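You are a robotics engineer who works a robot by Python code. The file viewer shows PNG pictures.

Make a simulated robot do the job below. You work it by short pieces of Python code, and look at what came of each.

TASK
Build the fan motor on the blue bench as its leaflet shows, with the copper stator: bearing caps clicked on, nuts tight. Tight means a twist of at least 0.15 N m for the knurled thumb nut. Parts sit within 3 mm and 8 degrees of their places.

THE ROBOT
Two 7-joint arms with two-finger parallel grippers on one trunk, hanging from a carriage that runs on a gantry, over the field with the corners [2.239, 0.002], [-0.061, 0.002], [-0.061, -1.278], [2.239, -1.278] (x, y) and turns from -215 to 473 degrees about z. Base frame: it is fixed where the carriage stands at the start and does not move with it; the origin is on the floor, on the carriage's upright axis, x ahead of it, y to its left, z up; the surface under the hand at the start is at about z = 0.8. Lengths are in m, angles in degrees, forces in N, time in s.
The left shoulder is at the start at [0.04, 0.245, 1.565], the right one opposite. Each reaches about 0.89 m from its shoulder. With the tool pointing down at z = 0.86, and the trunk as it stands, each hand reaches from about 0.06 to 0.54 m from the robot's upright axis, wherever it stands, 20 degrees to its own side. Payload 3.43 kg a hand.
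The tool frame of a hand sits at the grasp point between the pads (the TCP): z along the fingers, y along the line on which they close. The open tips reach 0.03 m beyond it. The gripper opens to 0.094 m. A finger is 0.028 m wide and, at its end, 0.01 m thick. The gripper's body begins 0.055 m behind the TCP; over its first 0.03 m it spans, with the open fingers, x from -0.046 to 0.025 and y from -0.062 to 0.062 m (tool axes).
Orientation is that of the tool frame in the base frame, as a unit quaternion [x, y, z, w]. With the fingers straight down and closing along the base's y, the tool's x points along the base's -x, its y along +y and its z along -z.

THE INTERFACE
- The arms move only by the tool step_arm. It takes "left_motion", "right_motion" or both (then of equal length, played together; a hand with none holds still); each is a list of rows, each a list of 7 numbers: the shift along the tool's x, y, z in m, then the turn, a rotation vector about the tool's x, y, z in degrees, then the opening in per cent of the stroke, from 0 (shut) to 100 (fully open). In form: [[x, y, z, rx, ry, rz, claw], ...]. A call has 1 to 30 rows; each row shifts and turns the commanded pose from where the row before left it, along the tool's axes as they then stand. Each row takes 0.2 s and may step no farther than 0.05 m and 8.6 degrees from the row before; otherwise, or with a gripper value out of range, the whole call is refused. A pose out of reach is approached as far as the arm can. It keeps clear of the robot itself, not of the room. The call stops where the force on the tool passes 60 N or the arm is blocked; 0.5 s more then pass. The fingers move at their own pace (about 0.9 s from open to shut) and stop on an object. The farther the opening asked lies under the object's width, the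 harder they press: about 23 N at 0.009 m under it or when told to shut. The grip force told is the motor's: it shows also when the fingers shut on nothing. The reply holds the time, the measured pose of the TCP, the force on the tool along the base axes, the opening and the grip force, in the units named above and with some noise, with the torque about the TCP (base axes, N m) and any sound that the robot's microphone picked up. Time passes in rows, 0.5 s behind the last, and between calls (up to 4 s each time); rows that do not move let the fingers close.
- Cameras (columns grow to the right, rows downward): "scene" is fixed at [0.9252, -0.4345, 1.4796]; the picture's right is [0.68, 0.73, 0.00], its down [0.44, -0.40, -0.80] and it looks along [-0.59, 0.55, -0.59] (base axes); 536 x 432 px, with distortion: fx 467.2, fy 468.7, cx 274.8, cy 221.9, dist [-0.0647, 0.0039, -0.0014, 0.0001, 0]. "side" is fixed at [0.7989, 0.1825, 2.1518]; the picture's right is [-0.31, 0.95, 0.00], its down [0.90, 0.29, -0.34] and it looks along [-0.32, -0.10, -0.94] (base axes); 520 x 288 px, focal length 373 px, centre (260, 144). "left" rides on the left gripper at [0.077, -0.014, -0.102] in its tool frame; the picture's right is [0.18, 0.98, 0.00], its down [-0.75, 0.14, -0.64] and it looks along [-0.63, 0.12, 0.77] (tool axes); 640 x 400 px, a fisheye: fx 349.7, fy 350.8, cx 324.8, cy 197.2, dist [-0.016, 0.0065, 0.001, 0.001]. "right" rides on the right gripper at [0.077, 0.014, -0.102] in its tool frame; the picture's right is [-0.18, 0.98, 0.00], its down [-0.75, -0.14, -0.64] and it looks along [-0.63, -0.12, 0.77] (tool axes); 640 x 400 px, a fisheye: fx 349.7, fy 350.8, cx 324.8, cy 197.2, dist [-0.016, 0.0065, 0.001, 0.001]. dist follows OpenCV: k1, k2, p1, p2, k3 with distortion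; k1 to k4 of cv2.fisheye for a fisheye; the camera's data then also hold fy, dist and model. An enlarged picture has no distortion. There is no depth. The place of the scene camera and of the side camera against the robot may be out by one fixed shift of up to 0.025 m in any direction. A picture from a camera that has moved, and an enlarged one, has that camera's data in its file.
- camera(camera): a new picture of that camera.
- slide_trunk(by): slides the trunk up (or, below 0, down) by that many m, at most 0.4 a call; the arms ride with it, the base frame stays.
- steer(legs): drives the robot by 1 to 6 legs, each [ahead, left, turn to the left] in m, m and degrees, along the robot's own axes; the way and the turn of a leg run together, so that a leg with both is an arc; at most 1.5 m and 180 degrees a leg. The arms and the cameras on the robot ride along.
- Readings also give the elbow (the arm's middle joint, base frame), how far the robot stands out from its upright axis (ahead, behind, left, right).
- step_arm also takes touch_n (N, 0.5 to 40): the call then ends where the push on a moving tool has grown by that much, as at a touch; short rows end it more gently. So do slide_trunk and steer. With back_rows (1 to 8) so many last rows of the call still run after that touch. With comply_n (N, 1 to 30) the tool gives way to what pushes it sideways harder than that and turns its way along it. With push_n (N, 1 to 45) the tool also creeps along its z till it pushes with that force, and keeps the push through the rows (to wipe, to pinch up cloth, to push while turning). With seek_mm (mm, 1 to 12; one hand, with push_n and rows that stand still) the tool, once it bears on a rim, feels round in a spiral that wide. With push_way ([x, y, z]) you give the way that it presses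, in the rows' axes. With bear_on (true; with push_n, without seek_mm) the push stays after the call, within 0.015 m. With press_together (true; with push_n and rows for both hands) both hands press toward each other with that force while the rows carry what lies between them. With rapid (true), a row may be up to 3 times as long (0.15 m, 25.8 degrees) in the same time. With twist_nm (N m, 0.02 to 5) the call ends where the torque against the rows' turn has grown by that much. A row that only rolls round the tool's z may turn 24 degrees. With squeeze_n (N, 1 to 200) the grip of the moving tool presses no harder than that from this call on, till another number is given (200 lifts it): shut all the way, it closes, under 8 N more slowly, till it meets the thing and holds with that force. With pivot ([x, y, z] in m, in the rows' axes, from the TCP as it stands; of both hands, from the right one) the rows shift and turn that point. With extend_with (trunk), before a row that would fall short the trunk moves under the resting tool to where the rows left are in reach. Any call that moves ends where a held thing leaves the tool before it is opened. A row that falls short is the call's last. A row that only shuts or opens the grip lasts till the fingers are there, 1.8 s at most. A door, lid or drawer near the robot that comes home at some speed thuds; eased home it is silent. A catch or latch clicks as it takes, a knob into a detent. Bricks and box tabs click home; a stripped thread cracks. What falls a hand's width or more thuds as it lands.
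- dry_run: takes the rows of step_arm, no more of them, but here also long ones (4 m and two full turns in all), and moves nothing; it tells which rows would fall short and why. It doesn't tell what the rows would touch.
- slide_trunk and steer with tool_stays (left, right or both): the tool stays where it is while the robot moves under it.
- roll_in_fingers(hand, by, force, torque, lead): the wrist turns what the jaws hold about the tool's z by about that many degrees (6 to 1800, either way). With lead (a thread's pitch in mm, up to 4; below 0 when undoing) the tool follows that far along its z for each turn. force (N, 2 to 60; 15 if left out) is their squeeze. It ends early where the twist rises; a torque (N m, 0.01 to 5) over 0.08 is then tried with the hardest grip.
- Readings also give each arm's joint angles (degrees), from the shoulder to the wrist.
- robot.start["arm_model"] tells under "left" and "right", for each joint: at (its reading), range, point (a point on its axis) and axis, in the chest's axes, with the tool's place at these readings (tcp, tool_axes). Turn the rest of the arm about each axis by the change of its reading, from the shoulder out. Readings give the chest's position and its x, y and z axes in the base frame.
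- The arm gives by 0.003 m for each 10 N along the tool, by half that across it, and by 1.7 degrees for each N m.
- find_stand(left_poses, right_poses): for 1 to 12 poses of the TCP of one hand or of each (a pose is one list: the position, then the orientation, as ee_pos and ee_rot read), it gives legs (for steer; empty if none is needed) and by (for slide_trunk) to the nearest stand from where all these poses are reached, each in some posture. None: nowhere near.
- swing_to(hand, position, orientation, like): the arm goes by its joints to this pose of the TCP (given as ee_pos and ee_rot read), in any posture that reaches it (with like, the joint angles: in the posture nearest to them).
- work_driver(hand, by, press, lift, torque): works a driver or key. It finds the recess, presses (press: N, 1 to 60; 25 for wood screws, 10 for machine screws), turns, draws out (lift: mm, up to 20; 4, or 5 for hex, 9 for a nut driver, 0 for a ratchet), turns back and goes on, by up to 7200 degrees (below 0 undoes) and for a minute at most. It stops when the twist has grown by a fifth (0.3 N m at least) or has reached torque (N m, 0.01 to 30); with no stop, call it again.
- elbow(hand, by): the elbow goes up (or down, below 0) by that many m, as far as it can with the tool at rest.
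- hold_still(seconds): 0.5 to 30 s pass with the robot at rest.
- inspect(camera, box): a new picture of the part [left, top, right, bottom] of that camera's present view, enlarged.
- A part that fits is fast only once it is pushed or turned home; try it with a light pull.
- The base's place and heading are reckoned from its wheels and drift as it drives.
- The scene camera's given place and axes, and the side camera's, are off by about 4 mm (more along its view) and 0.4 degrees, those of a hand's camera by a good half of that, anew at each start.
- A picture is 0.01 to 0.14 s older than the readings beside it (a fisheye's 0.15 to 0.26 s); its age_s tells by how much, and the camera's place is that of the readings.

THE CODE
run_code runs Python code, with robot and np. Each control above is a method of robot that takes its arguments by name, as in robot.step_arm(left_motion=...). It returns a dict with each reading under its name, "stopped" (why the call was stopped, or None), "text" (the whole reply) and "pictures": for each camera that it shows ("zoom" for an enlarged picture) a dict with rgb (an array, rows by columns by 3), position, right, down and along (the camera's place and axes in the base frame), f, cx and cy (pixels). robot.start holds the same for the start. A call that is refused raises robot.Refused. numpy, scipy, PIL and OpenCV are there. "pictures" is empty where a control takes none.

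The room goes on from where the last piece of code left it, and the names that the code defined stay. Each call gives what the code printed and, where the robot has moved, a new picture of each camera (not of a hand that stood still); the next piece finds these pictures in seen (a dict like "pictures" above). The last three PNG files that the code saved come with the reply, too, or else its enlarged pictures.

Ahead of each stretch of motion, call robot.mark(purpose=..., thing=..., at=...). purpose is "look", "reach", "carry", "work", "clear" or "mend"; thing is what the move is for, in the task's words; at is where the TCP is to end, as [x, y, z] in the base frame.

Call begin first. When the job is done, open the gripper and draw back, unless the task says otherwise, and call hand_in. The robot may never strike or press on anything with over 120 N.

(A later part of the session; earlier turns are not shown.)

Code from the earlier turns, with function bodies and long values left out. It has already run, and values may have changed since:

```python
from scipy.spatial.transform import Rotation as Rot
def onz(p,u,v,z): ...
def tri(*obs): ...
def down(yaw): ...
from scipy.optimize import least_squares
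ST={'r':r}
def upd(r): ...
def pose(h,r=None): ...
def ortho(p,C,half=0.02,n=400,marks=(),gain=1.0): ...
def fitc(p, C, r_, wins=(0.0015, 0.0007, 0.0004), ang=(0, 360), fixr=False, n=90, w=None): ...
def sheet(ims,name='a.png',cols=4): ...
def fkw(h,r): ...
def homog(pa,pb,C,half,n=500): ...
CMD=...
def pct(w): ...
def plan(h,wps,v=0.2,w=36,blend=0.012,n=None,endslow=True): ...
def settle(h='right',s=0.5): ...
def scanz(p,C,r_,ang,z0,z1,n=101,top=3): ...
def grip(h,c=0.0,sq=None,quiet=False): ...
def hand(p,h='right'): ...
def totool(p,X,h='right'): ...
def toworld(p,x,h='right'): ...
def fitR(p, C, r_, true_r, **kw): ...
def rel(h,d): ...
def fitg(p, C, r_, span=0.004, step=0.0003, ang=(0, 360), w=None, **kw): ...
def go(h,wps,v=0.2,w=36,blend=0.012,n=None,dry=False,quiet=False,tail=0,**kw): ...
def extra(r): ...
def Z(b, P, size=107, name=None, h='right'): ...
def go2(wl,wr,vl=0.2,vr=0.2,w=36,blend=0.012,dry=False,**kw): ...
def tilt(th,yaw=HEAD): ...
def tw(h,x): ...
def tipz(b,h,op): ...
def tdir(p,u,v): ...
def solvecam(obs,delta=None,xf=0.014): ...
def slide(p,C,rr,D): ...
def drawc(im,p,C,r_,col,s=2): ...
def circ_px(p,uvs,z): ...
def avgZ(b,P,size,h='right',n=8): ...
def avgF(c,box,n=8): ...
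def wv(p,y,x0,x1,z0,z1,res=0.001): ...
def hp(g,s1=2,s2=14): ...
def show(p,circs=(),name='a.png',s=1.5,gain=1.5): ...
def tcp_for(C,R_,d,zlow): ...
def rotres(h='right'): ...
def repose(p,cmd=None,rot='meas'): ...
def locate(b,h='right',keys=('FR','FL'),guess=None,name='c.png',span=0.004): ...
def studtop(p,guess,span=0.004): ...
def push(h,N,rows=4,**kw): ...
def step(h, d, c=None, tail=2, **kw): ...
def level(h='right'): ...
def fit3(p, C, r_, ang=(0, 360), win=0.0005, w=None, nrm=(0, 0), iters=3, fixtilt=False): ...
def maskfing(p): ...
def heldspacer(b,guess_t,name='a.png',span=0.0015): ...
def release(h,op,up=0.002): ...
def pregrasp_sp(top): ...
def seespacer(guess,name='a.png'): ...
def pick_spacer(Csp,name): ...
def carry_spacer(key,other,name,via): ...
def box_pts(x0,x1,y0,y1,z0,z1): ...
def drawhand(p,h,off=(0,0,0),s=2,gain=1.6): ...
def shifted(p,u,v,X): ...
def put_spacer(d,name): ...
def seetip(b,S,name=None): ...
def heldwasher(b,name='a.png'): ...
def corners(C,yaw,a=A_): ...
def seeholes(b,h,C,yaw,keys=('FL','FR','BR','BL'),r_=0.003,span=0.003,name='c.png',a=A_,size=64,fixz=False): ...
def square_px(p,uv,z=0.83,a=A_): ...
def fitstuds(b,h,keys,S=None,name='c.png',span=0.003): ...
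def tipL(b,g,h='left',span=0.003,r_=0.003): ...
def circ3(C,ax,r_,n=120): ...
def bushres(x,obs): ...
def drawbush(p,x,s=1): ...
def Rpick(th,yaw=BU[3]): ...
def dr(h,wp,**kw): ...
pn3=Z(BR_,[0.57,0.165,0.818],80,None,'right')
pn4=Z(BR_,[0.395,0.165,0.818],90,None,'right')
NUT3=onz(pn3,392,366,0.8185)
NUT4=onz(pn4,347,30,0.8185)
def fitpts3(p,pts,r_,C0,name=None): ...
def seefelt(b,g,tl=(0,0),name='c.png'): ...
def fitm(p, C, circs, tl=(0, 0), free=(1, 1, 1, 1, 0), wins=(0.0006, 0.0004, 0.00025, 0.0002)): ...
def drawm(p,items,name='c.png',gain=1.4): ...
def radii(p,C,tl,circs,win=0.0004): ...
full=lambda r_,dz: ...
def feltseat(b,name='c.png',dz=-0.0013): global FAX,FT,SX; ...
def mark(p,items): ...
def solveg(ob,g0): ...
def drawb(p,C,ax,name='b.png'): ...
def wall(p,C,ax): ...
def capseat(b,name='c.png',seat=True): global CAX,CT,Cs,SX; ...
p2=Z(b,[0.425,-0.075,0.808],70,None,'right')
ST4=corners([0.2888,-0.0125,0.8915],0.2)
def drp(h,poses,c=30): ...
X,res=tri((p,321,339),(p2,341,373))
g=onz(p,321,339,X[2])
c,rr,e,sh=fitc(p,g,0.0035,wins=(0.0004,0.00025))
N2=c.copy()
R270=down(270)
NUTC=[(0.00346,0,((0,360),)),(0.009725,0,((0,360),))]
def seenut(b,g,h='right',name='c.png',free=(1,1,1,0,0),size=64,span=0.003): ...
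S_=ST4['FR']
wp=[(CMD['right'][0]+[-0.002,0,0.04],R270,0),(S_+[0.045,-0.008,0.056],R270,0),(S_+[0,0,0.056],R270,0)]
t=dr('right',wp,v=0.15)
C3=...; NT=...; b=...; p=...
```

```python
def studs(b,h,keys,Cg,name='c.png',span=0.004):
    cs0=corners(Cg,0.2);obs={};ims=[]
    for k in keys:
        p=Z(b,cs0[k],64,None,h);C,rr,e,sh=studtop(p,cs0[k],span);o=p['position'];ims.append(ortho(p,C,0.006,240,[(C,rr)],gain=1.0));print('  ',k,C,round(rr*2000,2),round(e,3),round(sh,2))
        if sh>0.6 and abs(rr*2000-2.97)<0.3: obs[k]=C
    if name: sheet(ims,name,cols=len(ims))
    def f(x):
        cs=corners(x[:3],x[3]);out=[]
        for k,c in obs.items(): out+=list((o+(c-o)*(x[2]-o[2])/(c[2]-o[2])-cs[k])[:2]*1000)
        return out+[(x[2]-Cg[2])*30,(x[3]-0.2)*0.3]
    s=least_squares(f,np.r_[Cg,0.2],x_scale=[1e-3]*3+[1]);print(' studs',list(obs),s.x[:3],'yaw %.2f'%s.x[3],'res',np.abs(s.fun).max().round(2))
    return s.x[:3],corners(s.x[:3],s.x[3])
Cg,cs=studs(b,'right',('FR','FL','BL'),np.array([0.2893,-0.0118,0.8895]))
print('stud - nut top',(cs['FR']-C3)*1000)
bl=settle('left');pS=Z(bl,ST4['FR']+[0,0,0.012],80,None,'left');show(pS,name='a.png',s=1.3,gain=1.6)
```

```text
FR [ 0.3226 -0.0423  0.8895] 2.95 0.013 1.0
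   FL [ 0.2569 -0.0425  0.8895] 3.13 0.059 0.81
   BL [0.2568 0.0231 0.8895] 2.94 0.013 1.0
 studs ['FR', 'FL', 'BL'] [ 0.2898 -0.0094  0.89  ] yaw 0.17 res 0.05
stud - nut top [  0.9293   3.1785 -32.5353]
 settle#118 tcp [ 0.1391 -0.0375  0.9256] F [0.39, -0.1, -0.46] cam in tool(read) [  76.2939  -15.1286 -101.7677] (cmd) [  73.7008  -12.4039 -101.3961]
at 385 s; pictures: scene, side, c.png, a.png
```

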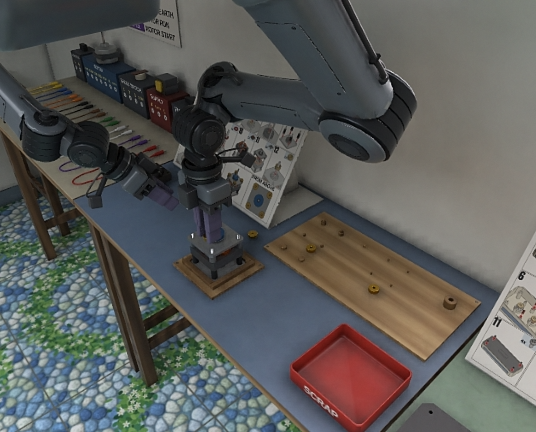

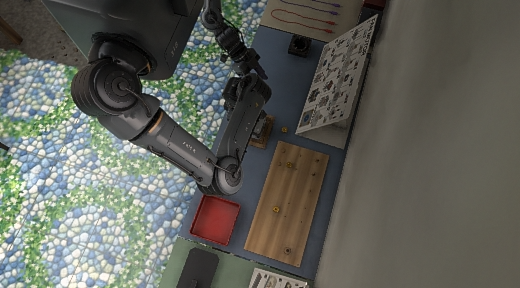

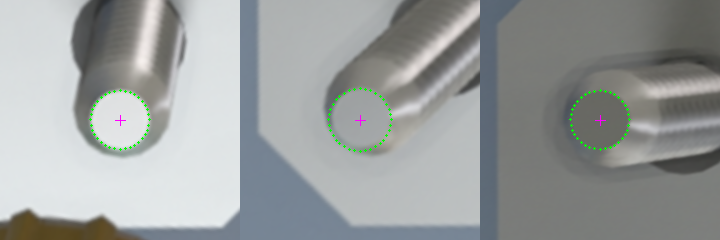

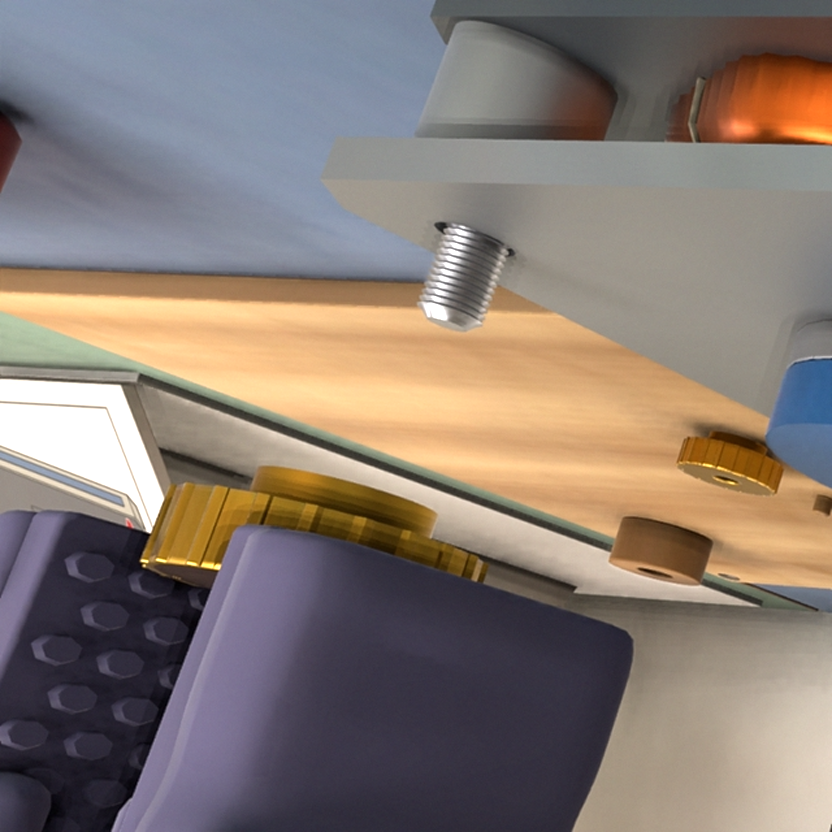

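```python
go('right',[(rel('right',[0.0009,0.0031,-0.0165]),)],v=0.03)
b=settle('right');C3,NT=seenut(b,tw('right',NT),span=0.0005,name=None)
Cg,cs=studs(b,'right',('FL','BL'),Cg,span=0.002)
print('stud - nut top',(cs['FR']-C3)*1000)
bl=robot.camera(camera='left')['pictures']['left'];pS=Z(bl,ST4['FR']+[0,0,0.004],64,None,'left');show(pS,name='a.png',s=1.3,gain=1.6)
```

```text
t=385.9 right   cmd [ 0.3225 -0.042   0.931 ] read-cmd [-0.1 -1.4  2.3] rot [ 0.1  0.1 -0.2] F [-0.5, 0.0, -0.5] open 0.0191 13.2
 settle#119 tcp [ 0.3225 -0.0434  0.9333] F [-0.11, 0.21, 0.15] cam in tool(read) [  74.598    15.0438 -102.6271] (cmd) [  73.2857   15.3861 -104.8   ]
 nut [ 0.3226 -0.0422  0.9059] in tool [-0.25  0.07 25.06] [0. 0.] 0.045 0.77
   FL [ 0.2571 -0.0408  0.89  ] 3.01 0.035 0.92
   BL [0.2572 0.024  0.89  ] 2.91 0.014 1.0
 studs ['FL', 'BL'] [ 0.2892 -0.0087  0.8888] yaw 0.00 res 0.06
stud - nut top [ -0.7165   0.7872 -17.1215]
at 386 s; pictures: scene, right, side, c.png, a.png
```

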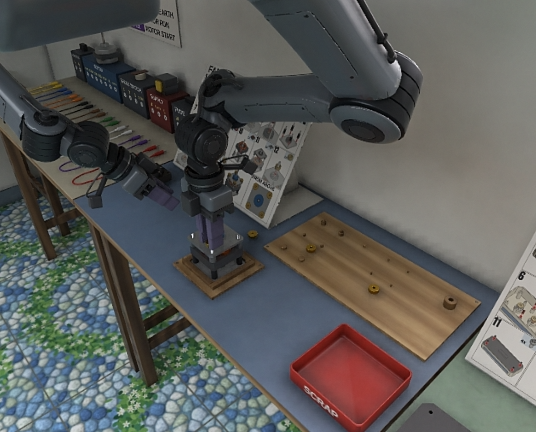

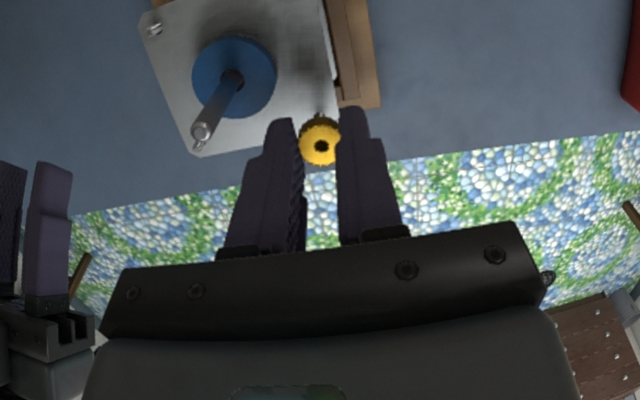

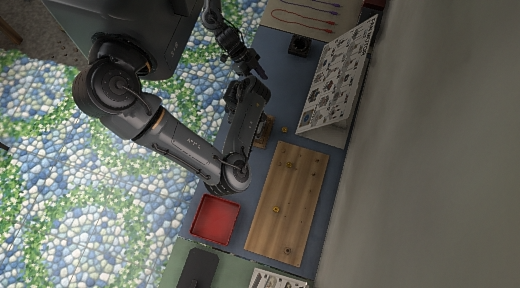

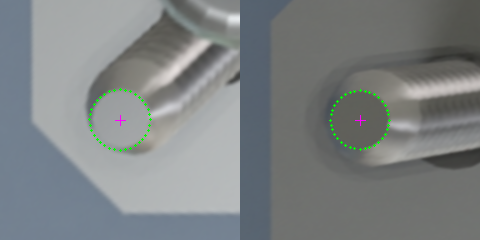

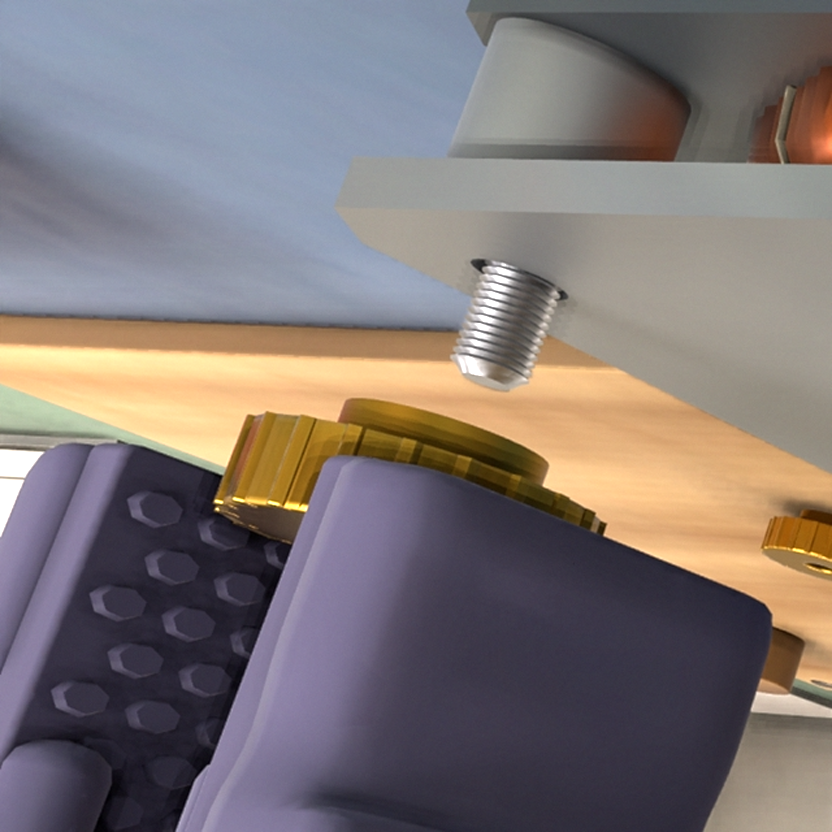

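```python
p0=CMD['right'][0].copy()
r=go('right',[(p0+[-0.0006,0.0007,-0.002],),(p0+[-0.0006,0.0007,-0.016],)],v=0.008,blend=0.0003,touch_n=3,tail=2)
b=settle('right');C3,NT=seenut(b,tw('right',NT),span=0.0005,name=None)
Cg,cs=studs(b,'right',('FL','BL'),Cg,span=0.002,name=None)
print('stud - nut top',(cs['FR']-C3)*1000)
bl=robot.camera(camera='left')['pictures']['left'];pS=Z(bl,ST4['FR']+[0,0,0.002],64,None,'left');show(pS,name='a.png',s=1.3,gain=1.6)
```

```text
t=388.3 right STOP: stopped in row 7 (right hand): the force on the tool changed by as much as was asked; the commanded pose now lies on the row's line, as far along as the tool got cmd [ 0.3219 -0.0413  0.9274] read-cmd [-0.7  0.2 -0. ] rot [-0.1  0.1 -0.2] F [-0.5, -0.2, -0.4] open 0.0191 12.9
 settle#120 tcp [ 0.3212 -0.041   0.9274] F [0.05, -0.13, 0.04] cam in tool(read) [  74.6003   15.5446 -102.0278] (cmd) [  74.9857   15.1861 -101.8871]
 nut [ 0.3221 -0.0414  0.9026] in tool [-0.09  0.15 24.77] [0. 0.] 0.046 0.79
   FL [ 0.2564 -0.0416  0.8888] 2.75 0.081 0.77
   BL [0.2553 0.0226 0.8888] 2.99 0.017 1.0
 studs ['FL', 'BL'] [ 0.287  -0.0099  0.8861] yaw 0.91 res 0.21
stud - nut top [ -1.8548  -0.6643 -16.4991]
at 389 s; pictures: scene, right, side, a.png
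```

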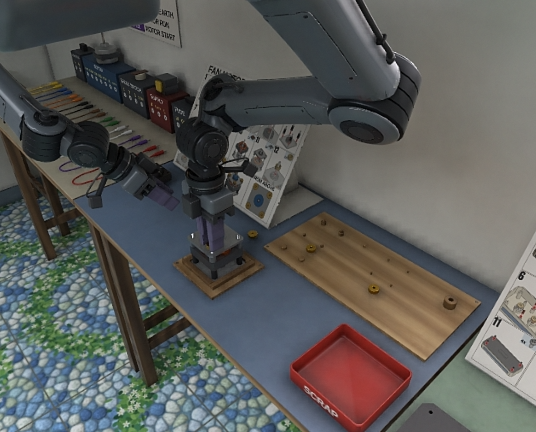

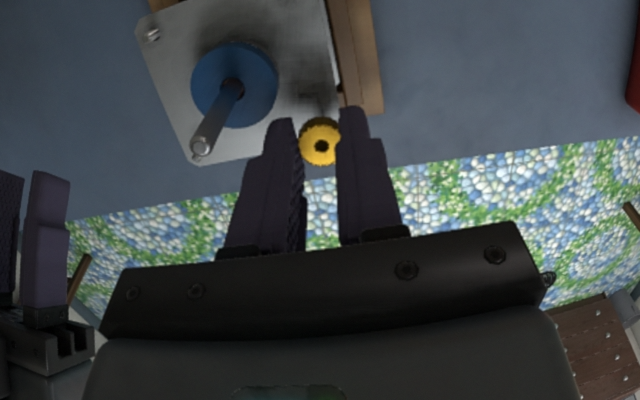

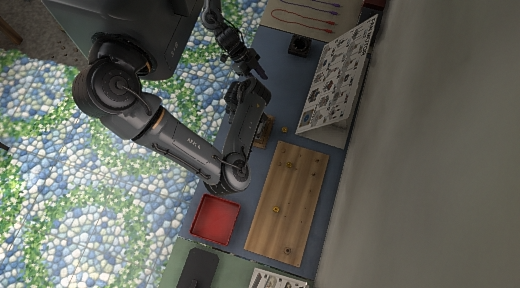

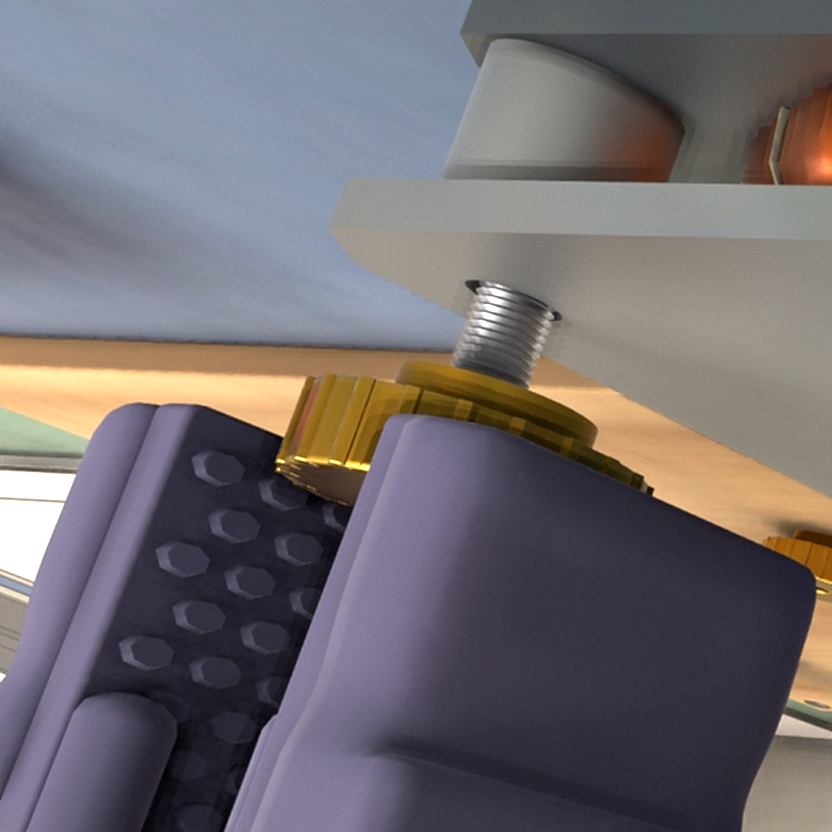

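```python
def one(b,h,k,tgt,zs,Cg,name=None):
    g=corners([Cg[0],Cg[1],zs],0.17);p=Z(b,g[k],64,None,h);C,rr,e,sh=studtop(p,g[k],0.003)
    if name: sheet([ortho(p,C,0.006,240,[(C,rr)])],name,1)
    print('  ',k,C,round(rr*2000,2),round(sh,2));return C+g[tgt]-g[k]
def zstud(h): return 0.8913-(ST['r'][h+'_ee_pos'][2]-CMD[h][0][2])
Cg=np.array([0.2895,-0.0097,0.8913])
r=go('right',[(rel('right',[0.0002,-0.0006,0.0]),)],n=1)
r=go('right',[(rel('right',[0,0,-0.006]),)],v=0.005,touch_n=3,tail=2)
b=settle('right');X=one(b,'right','BL','FR',zstud('right'),Cg);print('stud - nut',(X-tw('right',NT))*1000)
bl=robot.camera(camera='left')['pictures']['left'];pS=Z(bl,ST4['FR']+[0,0,0.002],64,None,'left');show(pS,name='a.png',s=1.3,gain=1.6)
```

```text
t=389.3 right   cmd [ 0.3221 -0.0419  0.9274] read-cmd [ 0.1 -0.9  1. ] rot [ 0.1  0.1 -0.2] F [0.0, -0.2, -0.6] open 0.0191 13.4
t=391.5 right   cmd [ 0.3221 -0.0419  0.9214] read-cmd [-0.6 -2.3  1.4] rot [-0.1  0.1 -0.2] F [0.6, -0.1, -0.5] open 0.0191 13.0
 settle#121 tcp [ 0.3216 -0.0441  0.9228] F [0.15, -0.11, -0.01] cam in tool(read) [  76.9854   14.8395 -101.0125] (cmd) [  74.5857   14.6861 -102.4871]
   BL [0.2565 0.0231 0.8899] 2.95 1.0
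stud - nut [-0.1956 -0.132  -6.7301]
at 392 s; pictures: scene, right, side, a.png
```

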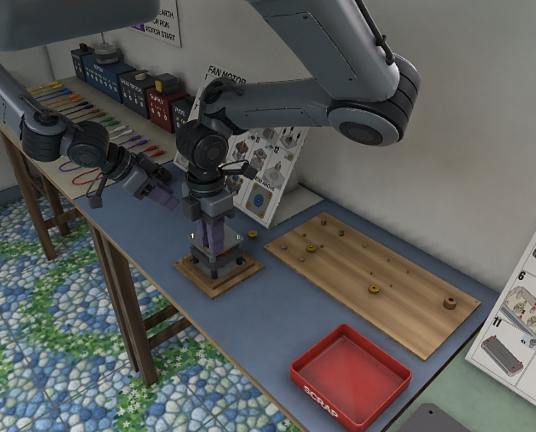

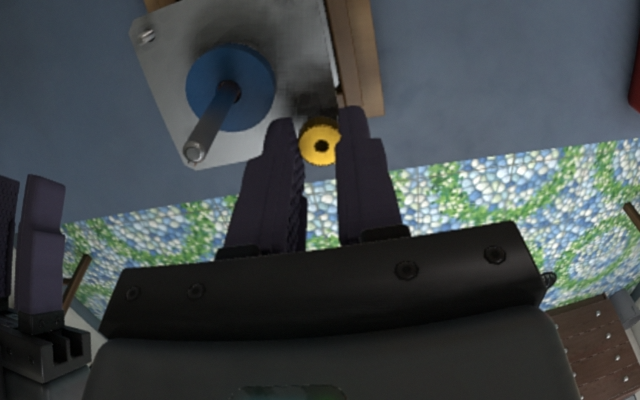

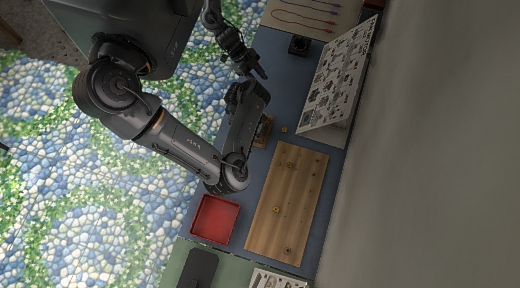

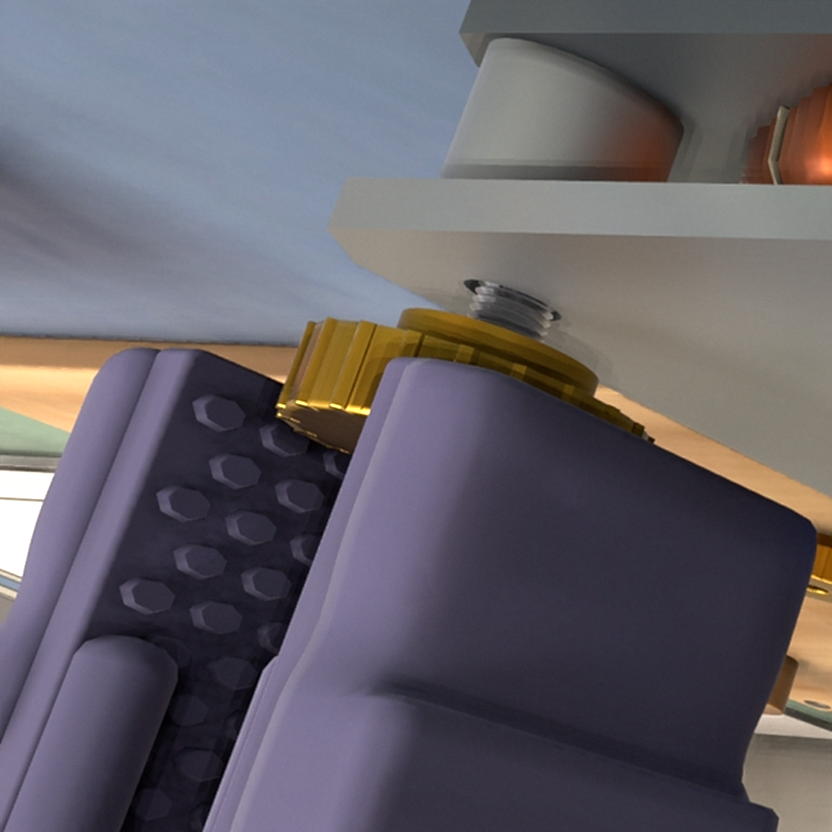

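```python
r=go('right',[(rel('right',[0,0,-0.006]),)],v=0.005,touch_n=3,tail=2)
b=settle('right');X=one(b,'right','BL','FR',zstud('right'),Cg);print('stud - nut',(X-tw('right',NT))*1000)
bl=robot.camera(camera='left')['pictures']['left'];pS=Z(bl,ST4['FR']+[0,0,0.002],64,None,'left');show(pS,name='a.png',s=1.3,gain=1.6)
print(ST['r']['text'])
```

```text
t=392.9 right STOP: stopped in row 2 (right hand): the force on the tool changed by as much as was asked; the commanded pose now lies on the row's line, as far along as the tool got cmd [ 0.3221 -0.0419  0.9212] read-cmd [ 0.5 -0.6  0. ] rot [-0.1  0.1 -0.2] F [0.5, -0.1, -0.2] open 0.0191 12.9
 settle#122 tcp [ 0.3226 -0.0425  0.9212] F [0.29, -0.22, -0.39] cam in tool(read) [  73.9919   12.7459 -102.323 ] (cmd) [  73.4857   13.5861 -102.2009]
   BL [0.2567 0.0233 0.8913] 2.94 1.0
stud - nut [-0.0049  0.0931 -5.1301]
time: 393.4
left_ee_pos: [0.1392, -0.0375, 0.9256]
left_ee_rot: [-0.569, 0.749, 0.205, 0.27]
left_wrist_force: [0.7, 0.4, -0.1]
left_mean force: [-0.21, 0.32, 0.01]
left_ft_torque: [0.03, -0.02, -0.01]
left_opening: 0.0339
left_grasp_force: 0.2
left_joint angles: [-20.2, 47.4, -65.3, 112.7, 40.3, -30.4, 26.4]
left_elbow: [-0.1552, -0.2861, 1.2623]
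right_ee_pos: [0.3226, -0.0425, 0.9212]
right_ee_rot: [0.708, 0.706, -0.001, 0.0]
right_wrist_force: [-0.3, 0.3, -0.5]
right_mean force: [0.29, -0.22, -0.39]
right_ft_torque: [-0.02, -0.03, 0.0]
right_opening: 0.0191
right_grasp_force: 13.5
right_joint angles: [44.3, 11.0, -104.4, 96.1, -70.2, -46.9, -6.8]
right_elbow: [0.5988, 0.0286, 1.2525]
trunk travel left (down, up): [-0.653, 0.128]
robot x, y, heading: [0.3218, -0.2428, 90.7]
stands out: [0.345, 0.099, 0.554, 0.345]
chest position: [0.3223, -0.2441, 1.5002]
chest axes: [[-0.0127, 0.9999, 0.0], [-0.9999, -0.0127, 0.0], [0.0, 0.0, 1.0]]
at 393 s; pictures: scene, side, a.png
```

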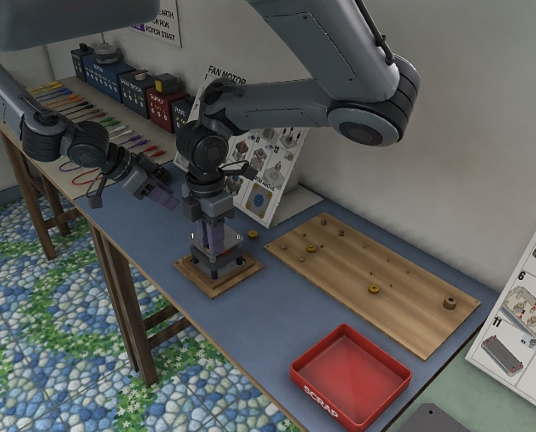

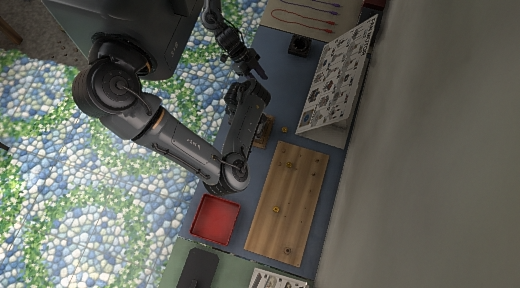

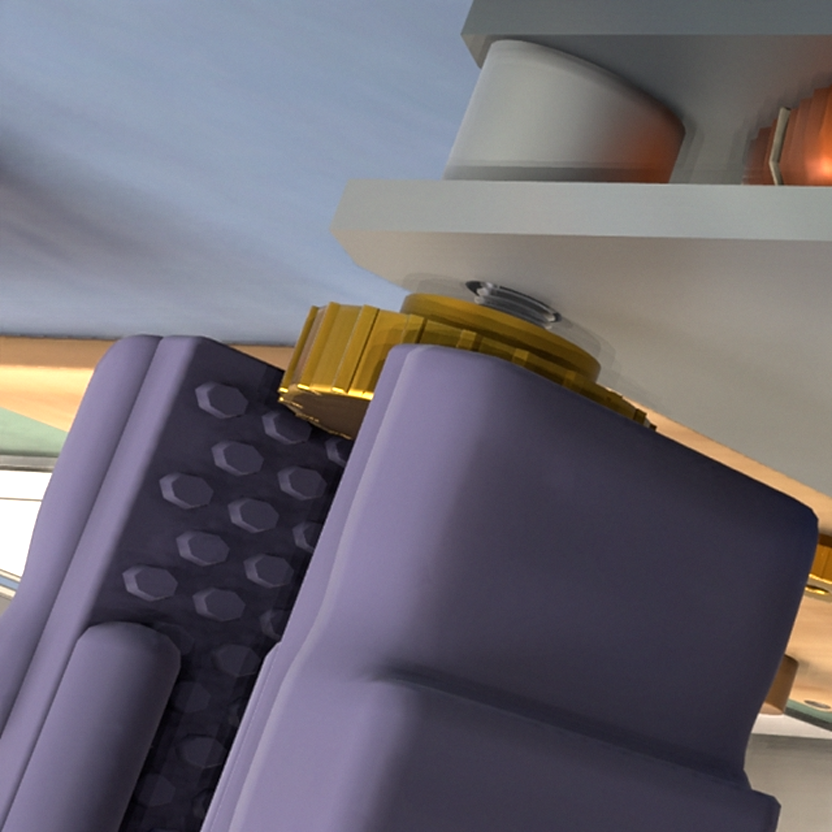

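```python
robot.mark(purpose='work',thing='knurled thumb nut',at=[0.3221,-0.0419,0.9185])
rows=[[0,0,0,0,0,22.5,0]]*12
print(robot.dry_run(right_motion=rows)['text'])
r=upd(robot.step_arm(right_motion=rows+[[0,0,0,0,0,0,0]]*2,push_n=3,twist_nm=0.12));print(r['text'])
bl=robot.camera(camera='left')['pictures']['left'];pS=Z(bl,ST4['FR']+[0,0,0.002],64,None,'left');show(pS,name='a.png',s=1.3,gain=1.6)
```

```text
every row is in reach
time: 396.7
left_ee_pos: [0.1392, -0.0378, 0.9255]
left_ee_rot: [-0.569, 0.749, 0.205, 0.27]
left_wrist_force: [-0.1, 0.1, 0.3]
left_mean force: [0.09, 0.15, 0.33]
left_ft_torque: [-0.01, -0.03, 0.02]
left_opening: 0.0339
left_grasp_force: 0.1
left_joint angles: [-20.2, 47.4, -65.3, 112.6, 40.3, -30.4, 26.4]
left_elbow: [-0.1552, -0.2861, 1.2623]
right_ee_pos: [0.3215, -0.0444, 0.9204]
right_ee_rot: [0.005, 1.0, -0.002, 0.0]
right_wrist_force: [1.3, -2.2, 3.4]
right_mean force: [0.89, -1.68, 3.25]
right_ft_torque: [-0.05, -0.02, 0.02]
right_opening: 0.0191
right_grasp_force: 12.6
right_joint angles: [-7.9, 12.7, -50.0, 101.1, -31.3, -85.8, 173.7]
right_elbow: [0.6161, -0.2258, 1.1649]
right joints allow a turn about the tool's z of: [110.0, -360.0]
trunk travel left (down, up): [-0.653, 0.128]
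robot x, y, heading: [0.3217, -0.2428, 90.7]
stands out: [0.269, 0.099, 0.554, 0.369]
chest position: [0.3223, -0.2442, 1.5002]
chest axes: [[-0.0127, 0.9999, -0.0003], [-0.9999, -0.0127, -0.0001], [-0.0001, 0.0003, 1.0]]
at 397 s; pictures: scene, right, side, a.png
```

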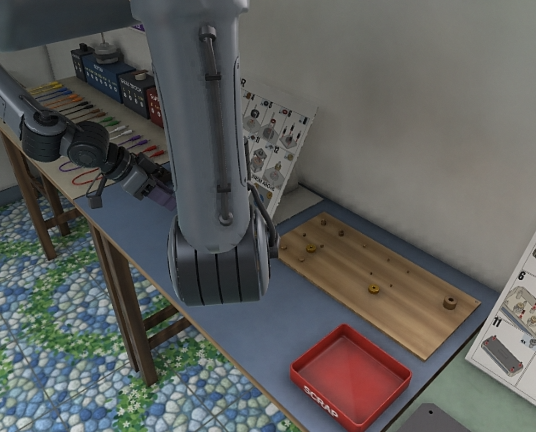

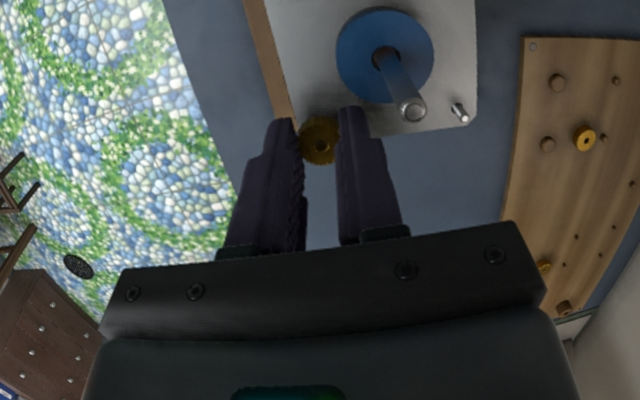

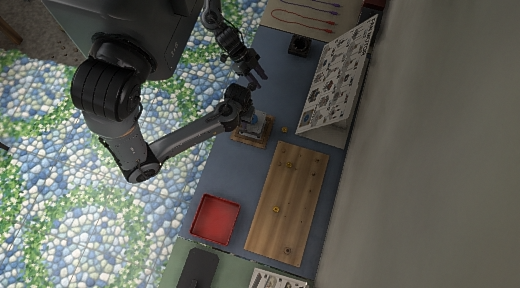

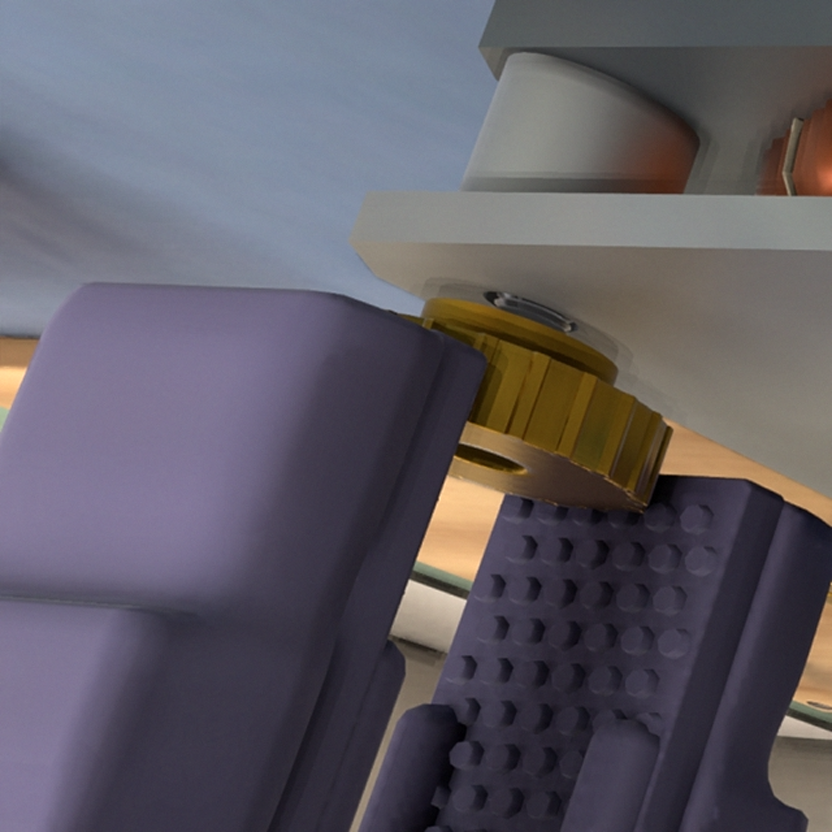

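```python
r=upd(robot.roll_in_fingers(hand='right',by=360,force=15,torque=0.22,lead=0.8));print('\n'.join(l for l in r['text'].split('\n') if not l.startswith(('left','chest','trunk','robot','stands'))))
bl=robot.camera(camera='left')['pictures']['left'];pS=Z(bl,ST4['FR']+[-0.008,0.008,0.002],90,None,'left');show(pS,name='a.png',s=1.3,gain=1.6)
```

```text
time: 422.2
right_ee_pos: [0.3223, -0.0442, 0.9198]
right_ee_rot: [0.005, 1.0, 0.0, 0.001]
right_wrist_force: [0.2, -0.2, 0.3]
right_mean force: [0.02, 0.31, 0.09]
right_ft_torque: [0.0, 0.01, -0.02]
right_opening: 0.031
right_grasp_force: 0.0
right_joint angles: [-8.9, 9.6, -63.4, 99.4, 49.5, -85.1, 105.5]
right_elbow: [0.5978, -0.2378, 1.165]
fingers rolled: 360.0
strokes: 4
at 422 s; pictures: scene, right, side, a.png
```

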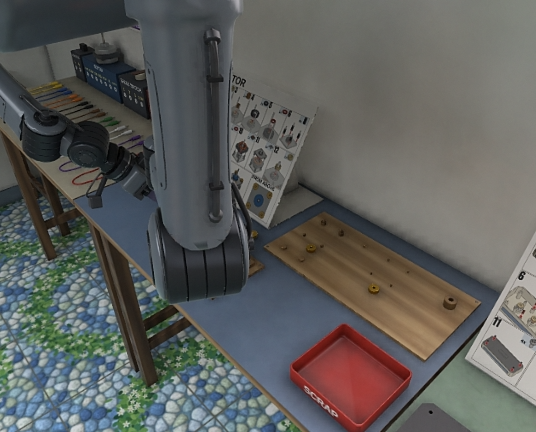

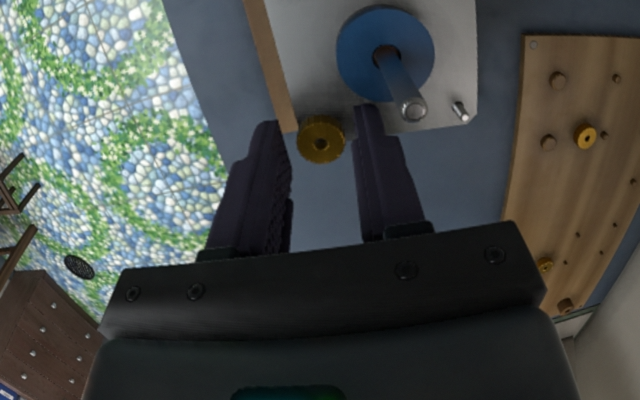

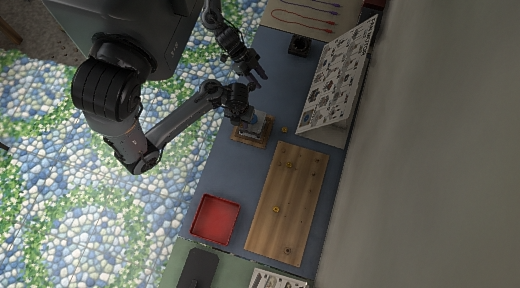

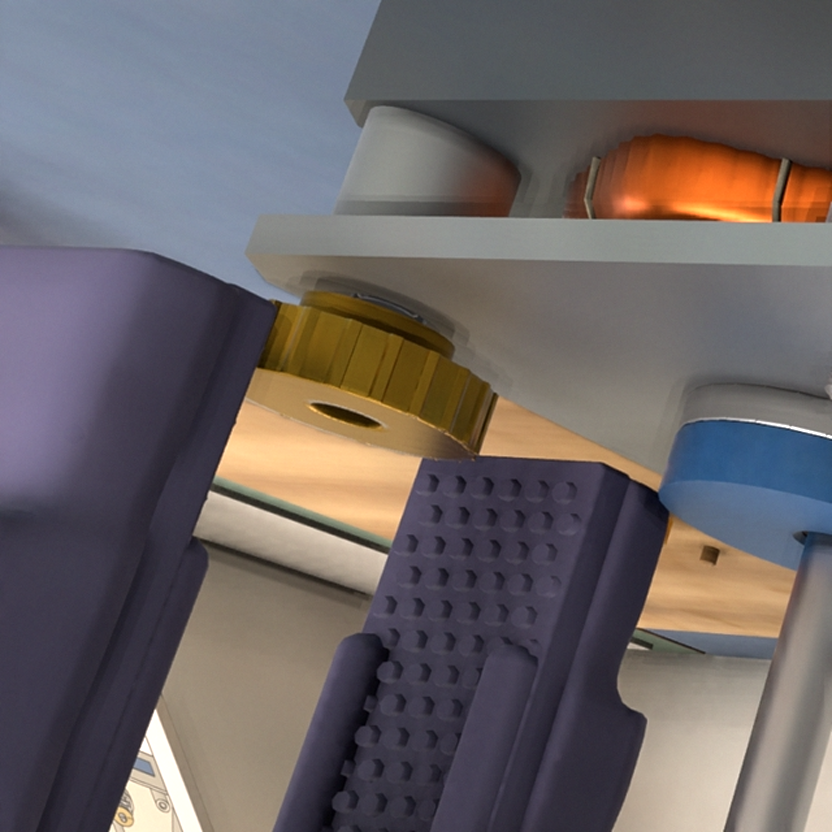

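```python
def sync(h,yaw):
    # take the commanded pose from the readings after a call that moved on its own
    CMD[h][0]=np.array(ST['r'][h+'_ee_pos']);CMD[h][1]=down(yaw);CMD[h][2]=pct(ST['r'][h+'_opening'])
sync('right',-0.5)
b=settle('right');C3,NT=seenut(b,tw('right',[0,0,0.0252]),span=0.002)
X=one(b,'right','BR','FR',zstud('right'),Cg,name='b.png');print('stud - nut',(X-C3)*1000,rotres('right'))
pN4=Z(b,NUT4+[0,0,0.002],64,None,'right');pN3=Z(b,NUT3+[0,0,0.002],64,None,'right')
```

```text
settle#123 tcp [ 0.3223 -0.0443  0.9198] F [-0.1, 0.06, -0.19] cam in tool(read) [  77.4238   12.5254 -102.7549] (cmd) [  77.6122   12.5232 -102.6   ]
 nut [ 0.3215 -0.0437  0.8954] in tool [ 0.85  0.52 24.4 ] [0. 0.] 0.09 0.56
   BR [0.3208 0.0213 0.8913] 2.94 1.0
stud - nut [-0.4553 -0.4732 -4.1039] (array([-0.  , -0.11, -0.07]), array([ 0.07, -0.07,  0.13]))
at 423 s; pictures: scene, side, c.png, b.png
```

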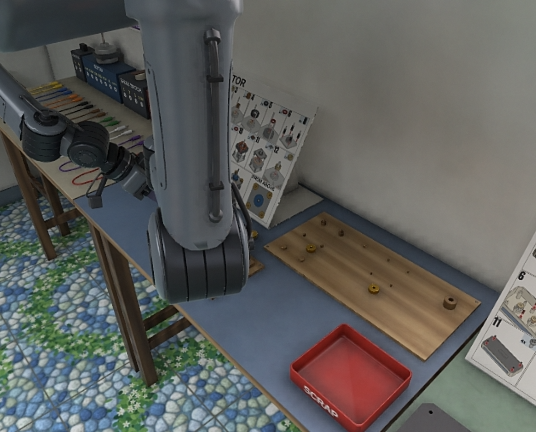

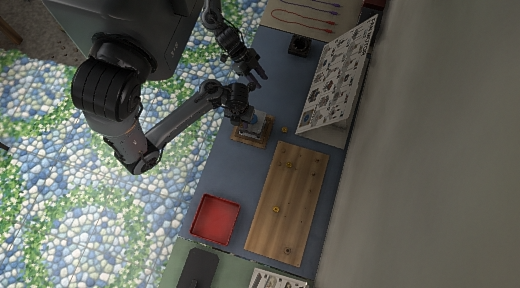

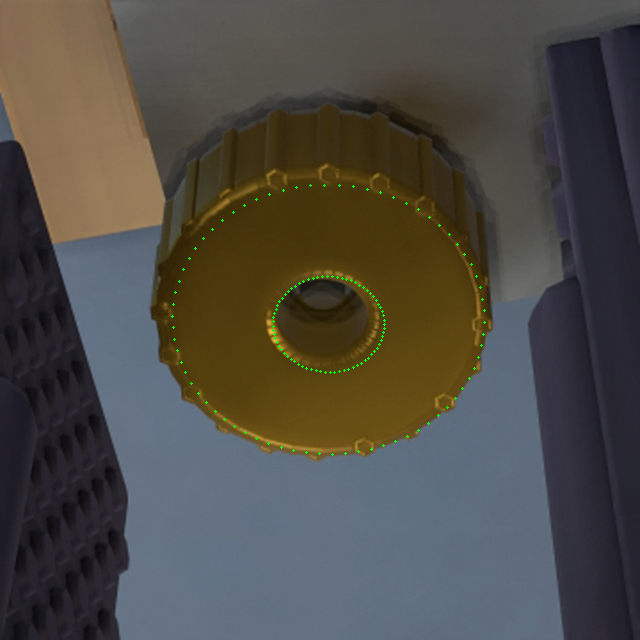

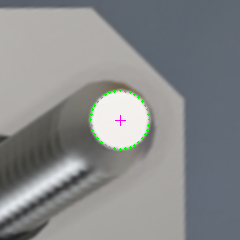

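```python
def line(r,h): 
    Y=(np.degrees(np.arctan2(*(-pose(h,r)[1].apply([1,0,0]))[[1,0]])))%360
    print('t=%.1f'%r['time'],'stop:',r['stopped'],'| pos',r[h+'_ee_pos'],'yaw %.1f'%Y,'F',r[h+'_wrist_force'],'T',r[h+'_ft_torque'],'open',r[h+'_opening'],r[h+'_grasp_force']);extra(r);return Y
def stroke(h,back,fwd,first=(0,0,0),op=0.0255,tw_=0.08,sq=16):
    nb=int(np.ceil(back/23));nf=int(np.ceil(fwd/23));o=pct(op);rows=[]
    if back:
        rows.append([float(first[0]),float(first[1]),float(first[2]),0,0,0,o])
        rows+=[[0,0,0,0,0,-back/nb,o]]*nb
    rows.append([0,0,0,0,0,0,0])
    r=upd(robot.step_arm(**{h+'_motion':rows},squeeze_n=sq));line(r,h)
    if r['stopped']: return r
    r=upd(robot.step_arm(**{h+'_motion':[[0,0,0.0008*fwd/360/nf,0,0,fwd/nf,0]]*nf},twist_nm=tw_));line(r,h);return r
r=stroke('right',270,270,first=(0.0008,0,0))
```

```text
t=427.8 stop: None | pos [0.322, -0.0443, 0.9197] yaw 269.8 F [1.1, 1.2, 0.3] T [0.01, 0.02, 0.02] open 0.0189 14.2
t=430.8 stop: None | pos [0.3223, -0.0444, 0.9193] yaw 359.4 F [1.7, -1.8, 0.3] T [-0.04, -0.04, -0.02] open 0.0189 13.5
at 431 s; pictures: scene, right, side
```

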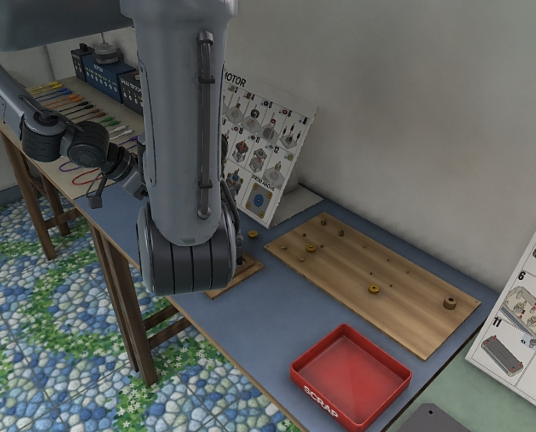

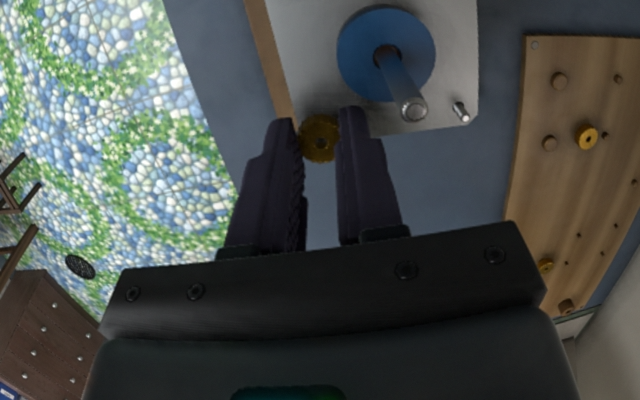

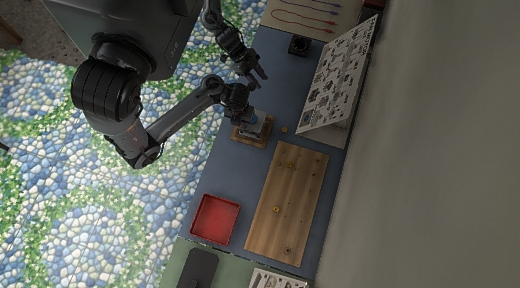

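```python
for i in range(2):
    r=stroke('right',270,270)
    if r['stopped']: break
bl=robot.camera(camera='left')['pictures']['left'];pS=Z(bl,ST4['FR']+[-0.004,0.004,0.0],70,None,'left');show(pS,name='a.png',s=1.3,gain=1.6)
```

```text
t=435.8 stop: None | pos [0.322, -0.044, 0.9195] yaw 269.7 F [2.7, -1.8, 1.4] T [-0.02, 0.02, 0.02] open 0.0189 13.4
t=438.6 stop: None | pos [0.3219, -0.0441, 0.9195] yaw 359.2 F [1.1, 0.3, -0.1] T [0.01, -0.06, -0.04] open 0.0189 13.1
t=443.2 stop: None | pos [0.3214, -0.0438, 0.92] yaw 269.7 F [2.3, -2.4, 0.4] T [-0.02, -0.07, 0.0] open 0.0189 12.8
t=446.4 stop: stopped in row 12 (right hand): the torque grew by the amount asked; the commanded pose is now the measured one | pos [0.3216, -0.0448, 0.9182] yaw 359.8 F [0.7, -0.1, 0.0] T [-0.02, -0.03, 0.03] open 0.0189 12.7
at 446 s; pictures: scene, side, a.png
```

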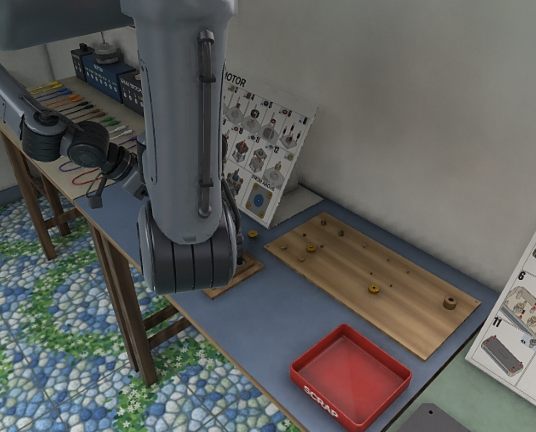

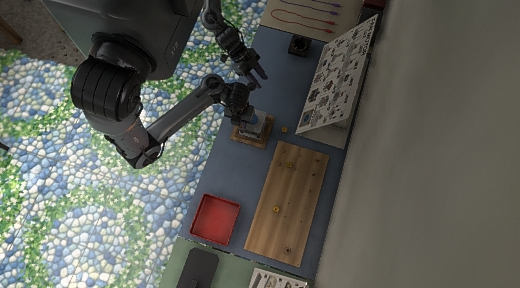

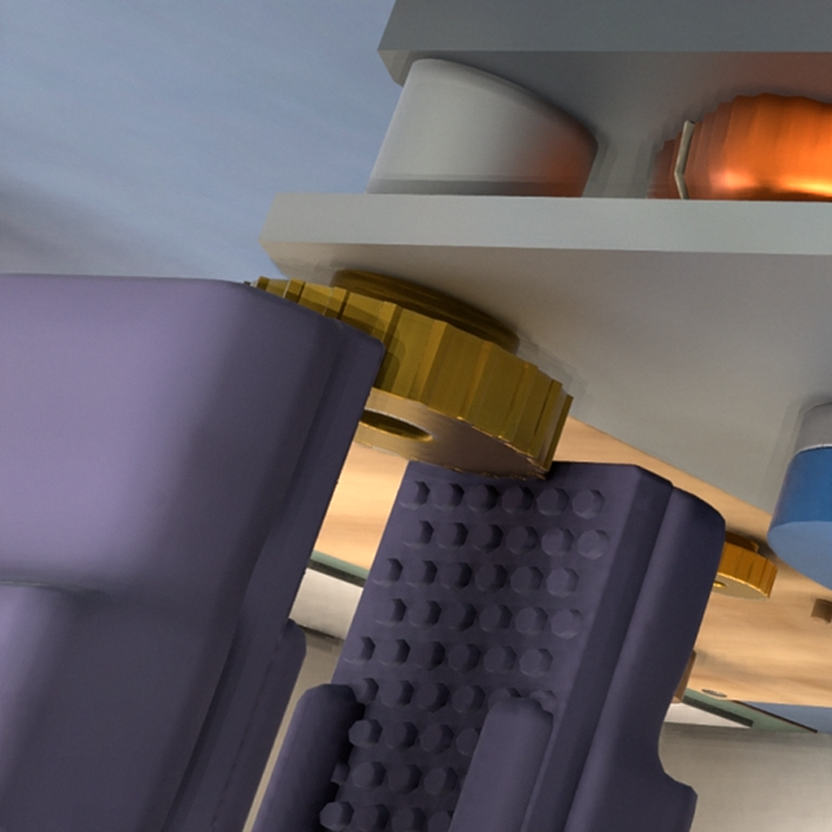

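```python
r=upd(robot.step_arm(right_motion=[[0,0,0,0,0,0,0]]*2,squeeze_n=200));line(r,'right')
print(robot.dry_run(right_motion=[[0,0,0,0,0,3,0]]*16)['text'])
r=upd(robot.step_arm(right_motion=[[0,0,0,0,0,3,0]]*16,twist_nm=0.22));line(r,'right');print(r['right_joint angles'])
```

```text
t=447.1 stop: None | pos [0.3216, -0.0448, 0.9182] yaw 0.2 F [-0.3, -0.2, 0.5] T [0.0, 0.01, -0.02] open 0.0187 22.7
every row is in reach
t=452.8 stop: stopped in row 11 (right hand): the torque grew by the amount asked; the commanded pose is now the measured one | pos [0.3216, -0.0447, 0.9182] yaw 329.3 F [0.4, 0.1, 0.4] T [0.04, -0.04, -0.01] open 0.0187 23.1
[-10.4, 3.2, -61.5, 95.1, 71.5, -82.0, 111.4]
at 453 s; pictures: scene, right, side
```

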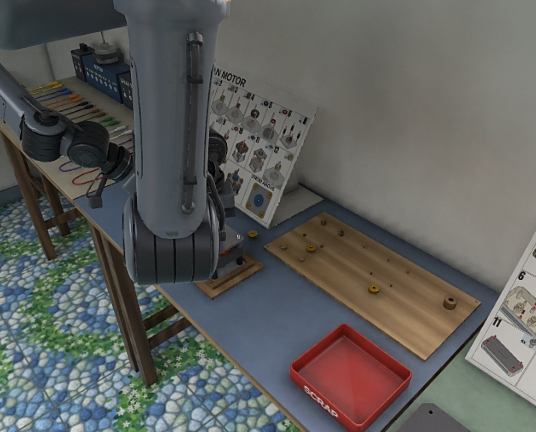

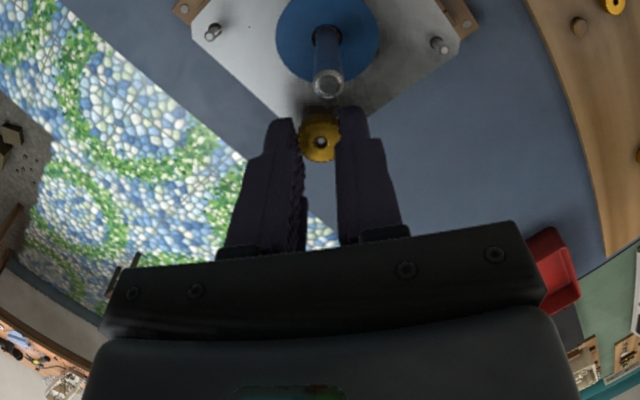

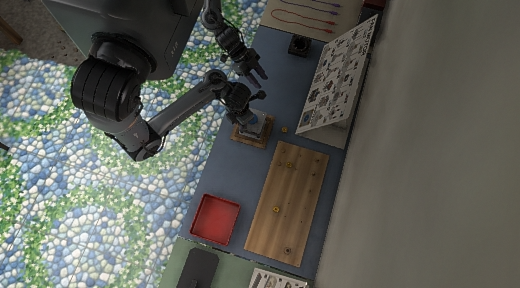

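```python
sync('right',329.3)
robot.mark(purpose='clear',thing='knurled thumb nut',at=[0.3216,-0.0447,0.945])
grip('right',pct(0.028),quiet=True)
N1=np.array([0.2606,0.1063,0.812]);N3=onz(pn3,392,366,0.8215);N4=onz(pn4,347,30,0.8215);print(N3,N4)
pR=CMD['right'][0].copy()
wpR=[(pR+[0.001,0,0.022],down(-30.7),pct(0.028)),(np.array([0.42,0.02,0.935]),down(15),pct(0.032)),(N3+[0,0,0.052],down(90),pct(0.034))]
wpL=[(np.array([0.17,0.06,0.92]),Rot.from_euler('x',10,degrees=True)*down(105),pct(0.034)),(np.array([0.245,0.102,0.905]),down(170),pct(0.034)),(N1+[0,0,0.052],down(180),pct(0.034))]
go2(wpL,wpR,vl=0.15,vr=0.16,w=39,blend=0.006,dry=True)
```

```text
[0.5653 0.1654 0.8215] [0.3942 0.1642 0.8215]
19 every row is in reach
at 454 s; pictures: scene, right, side
```

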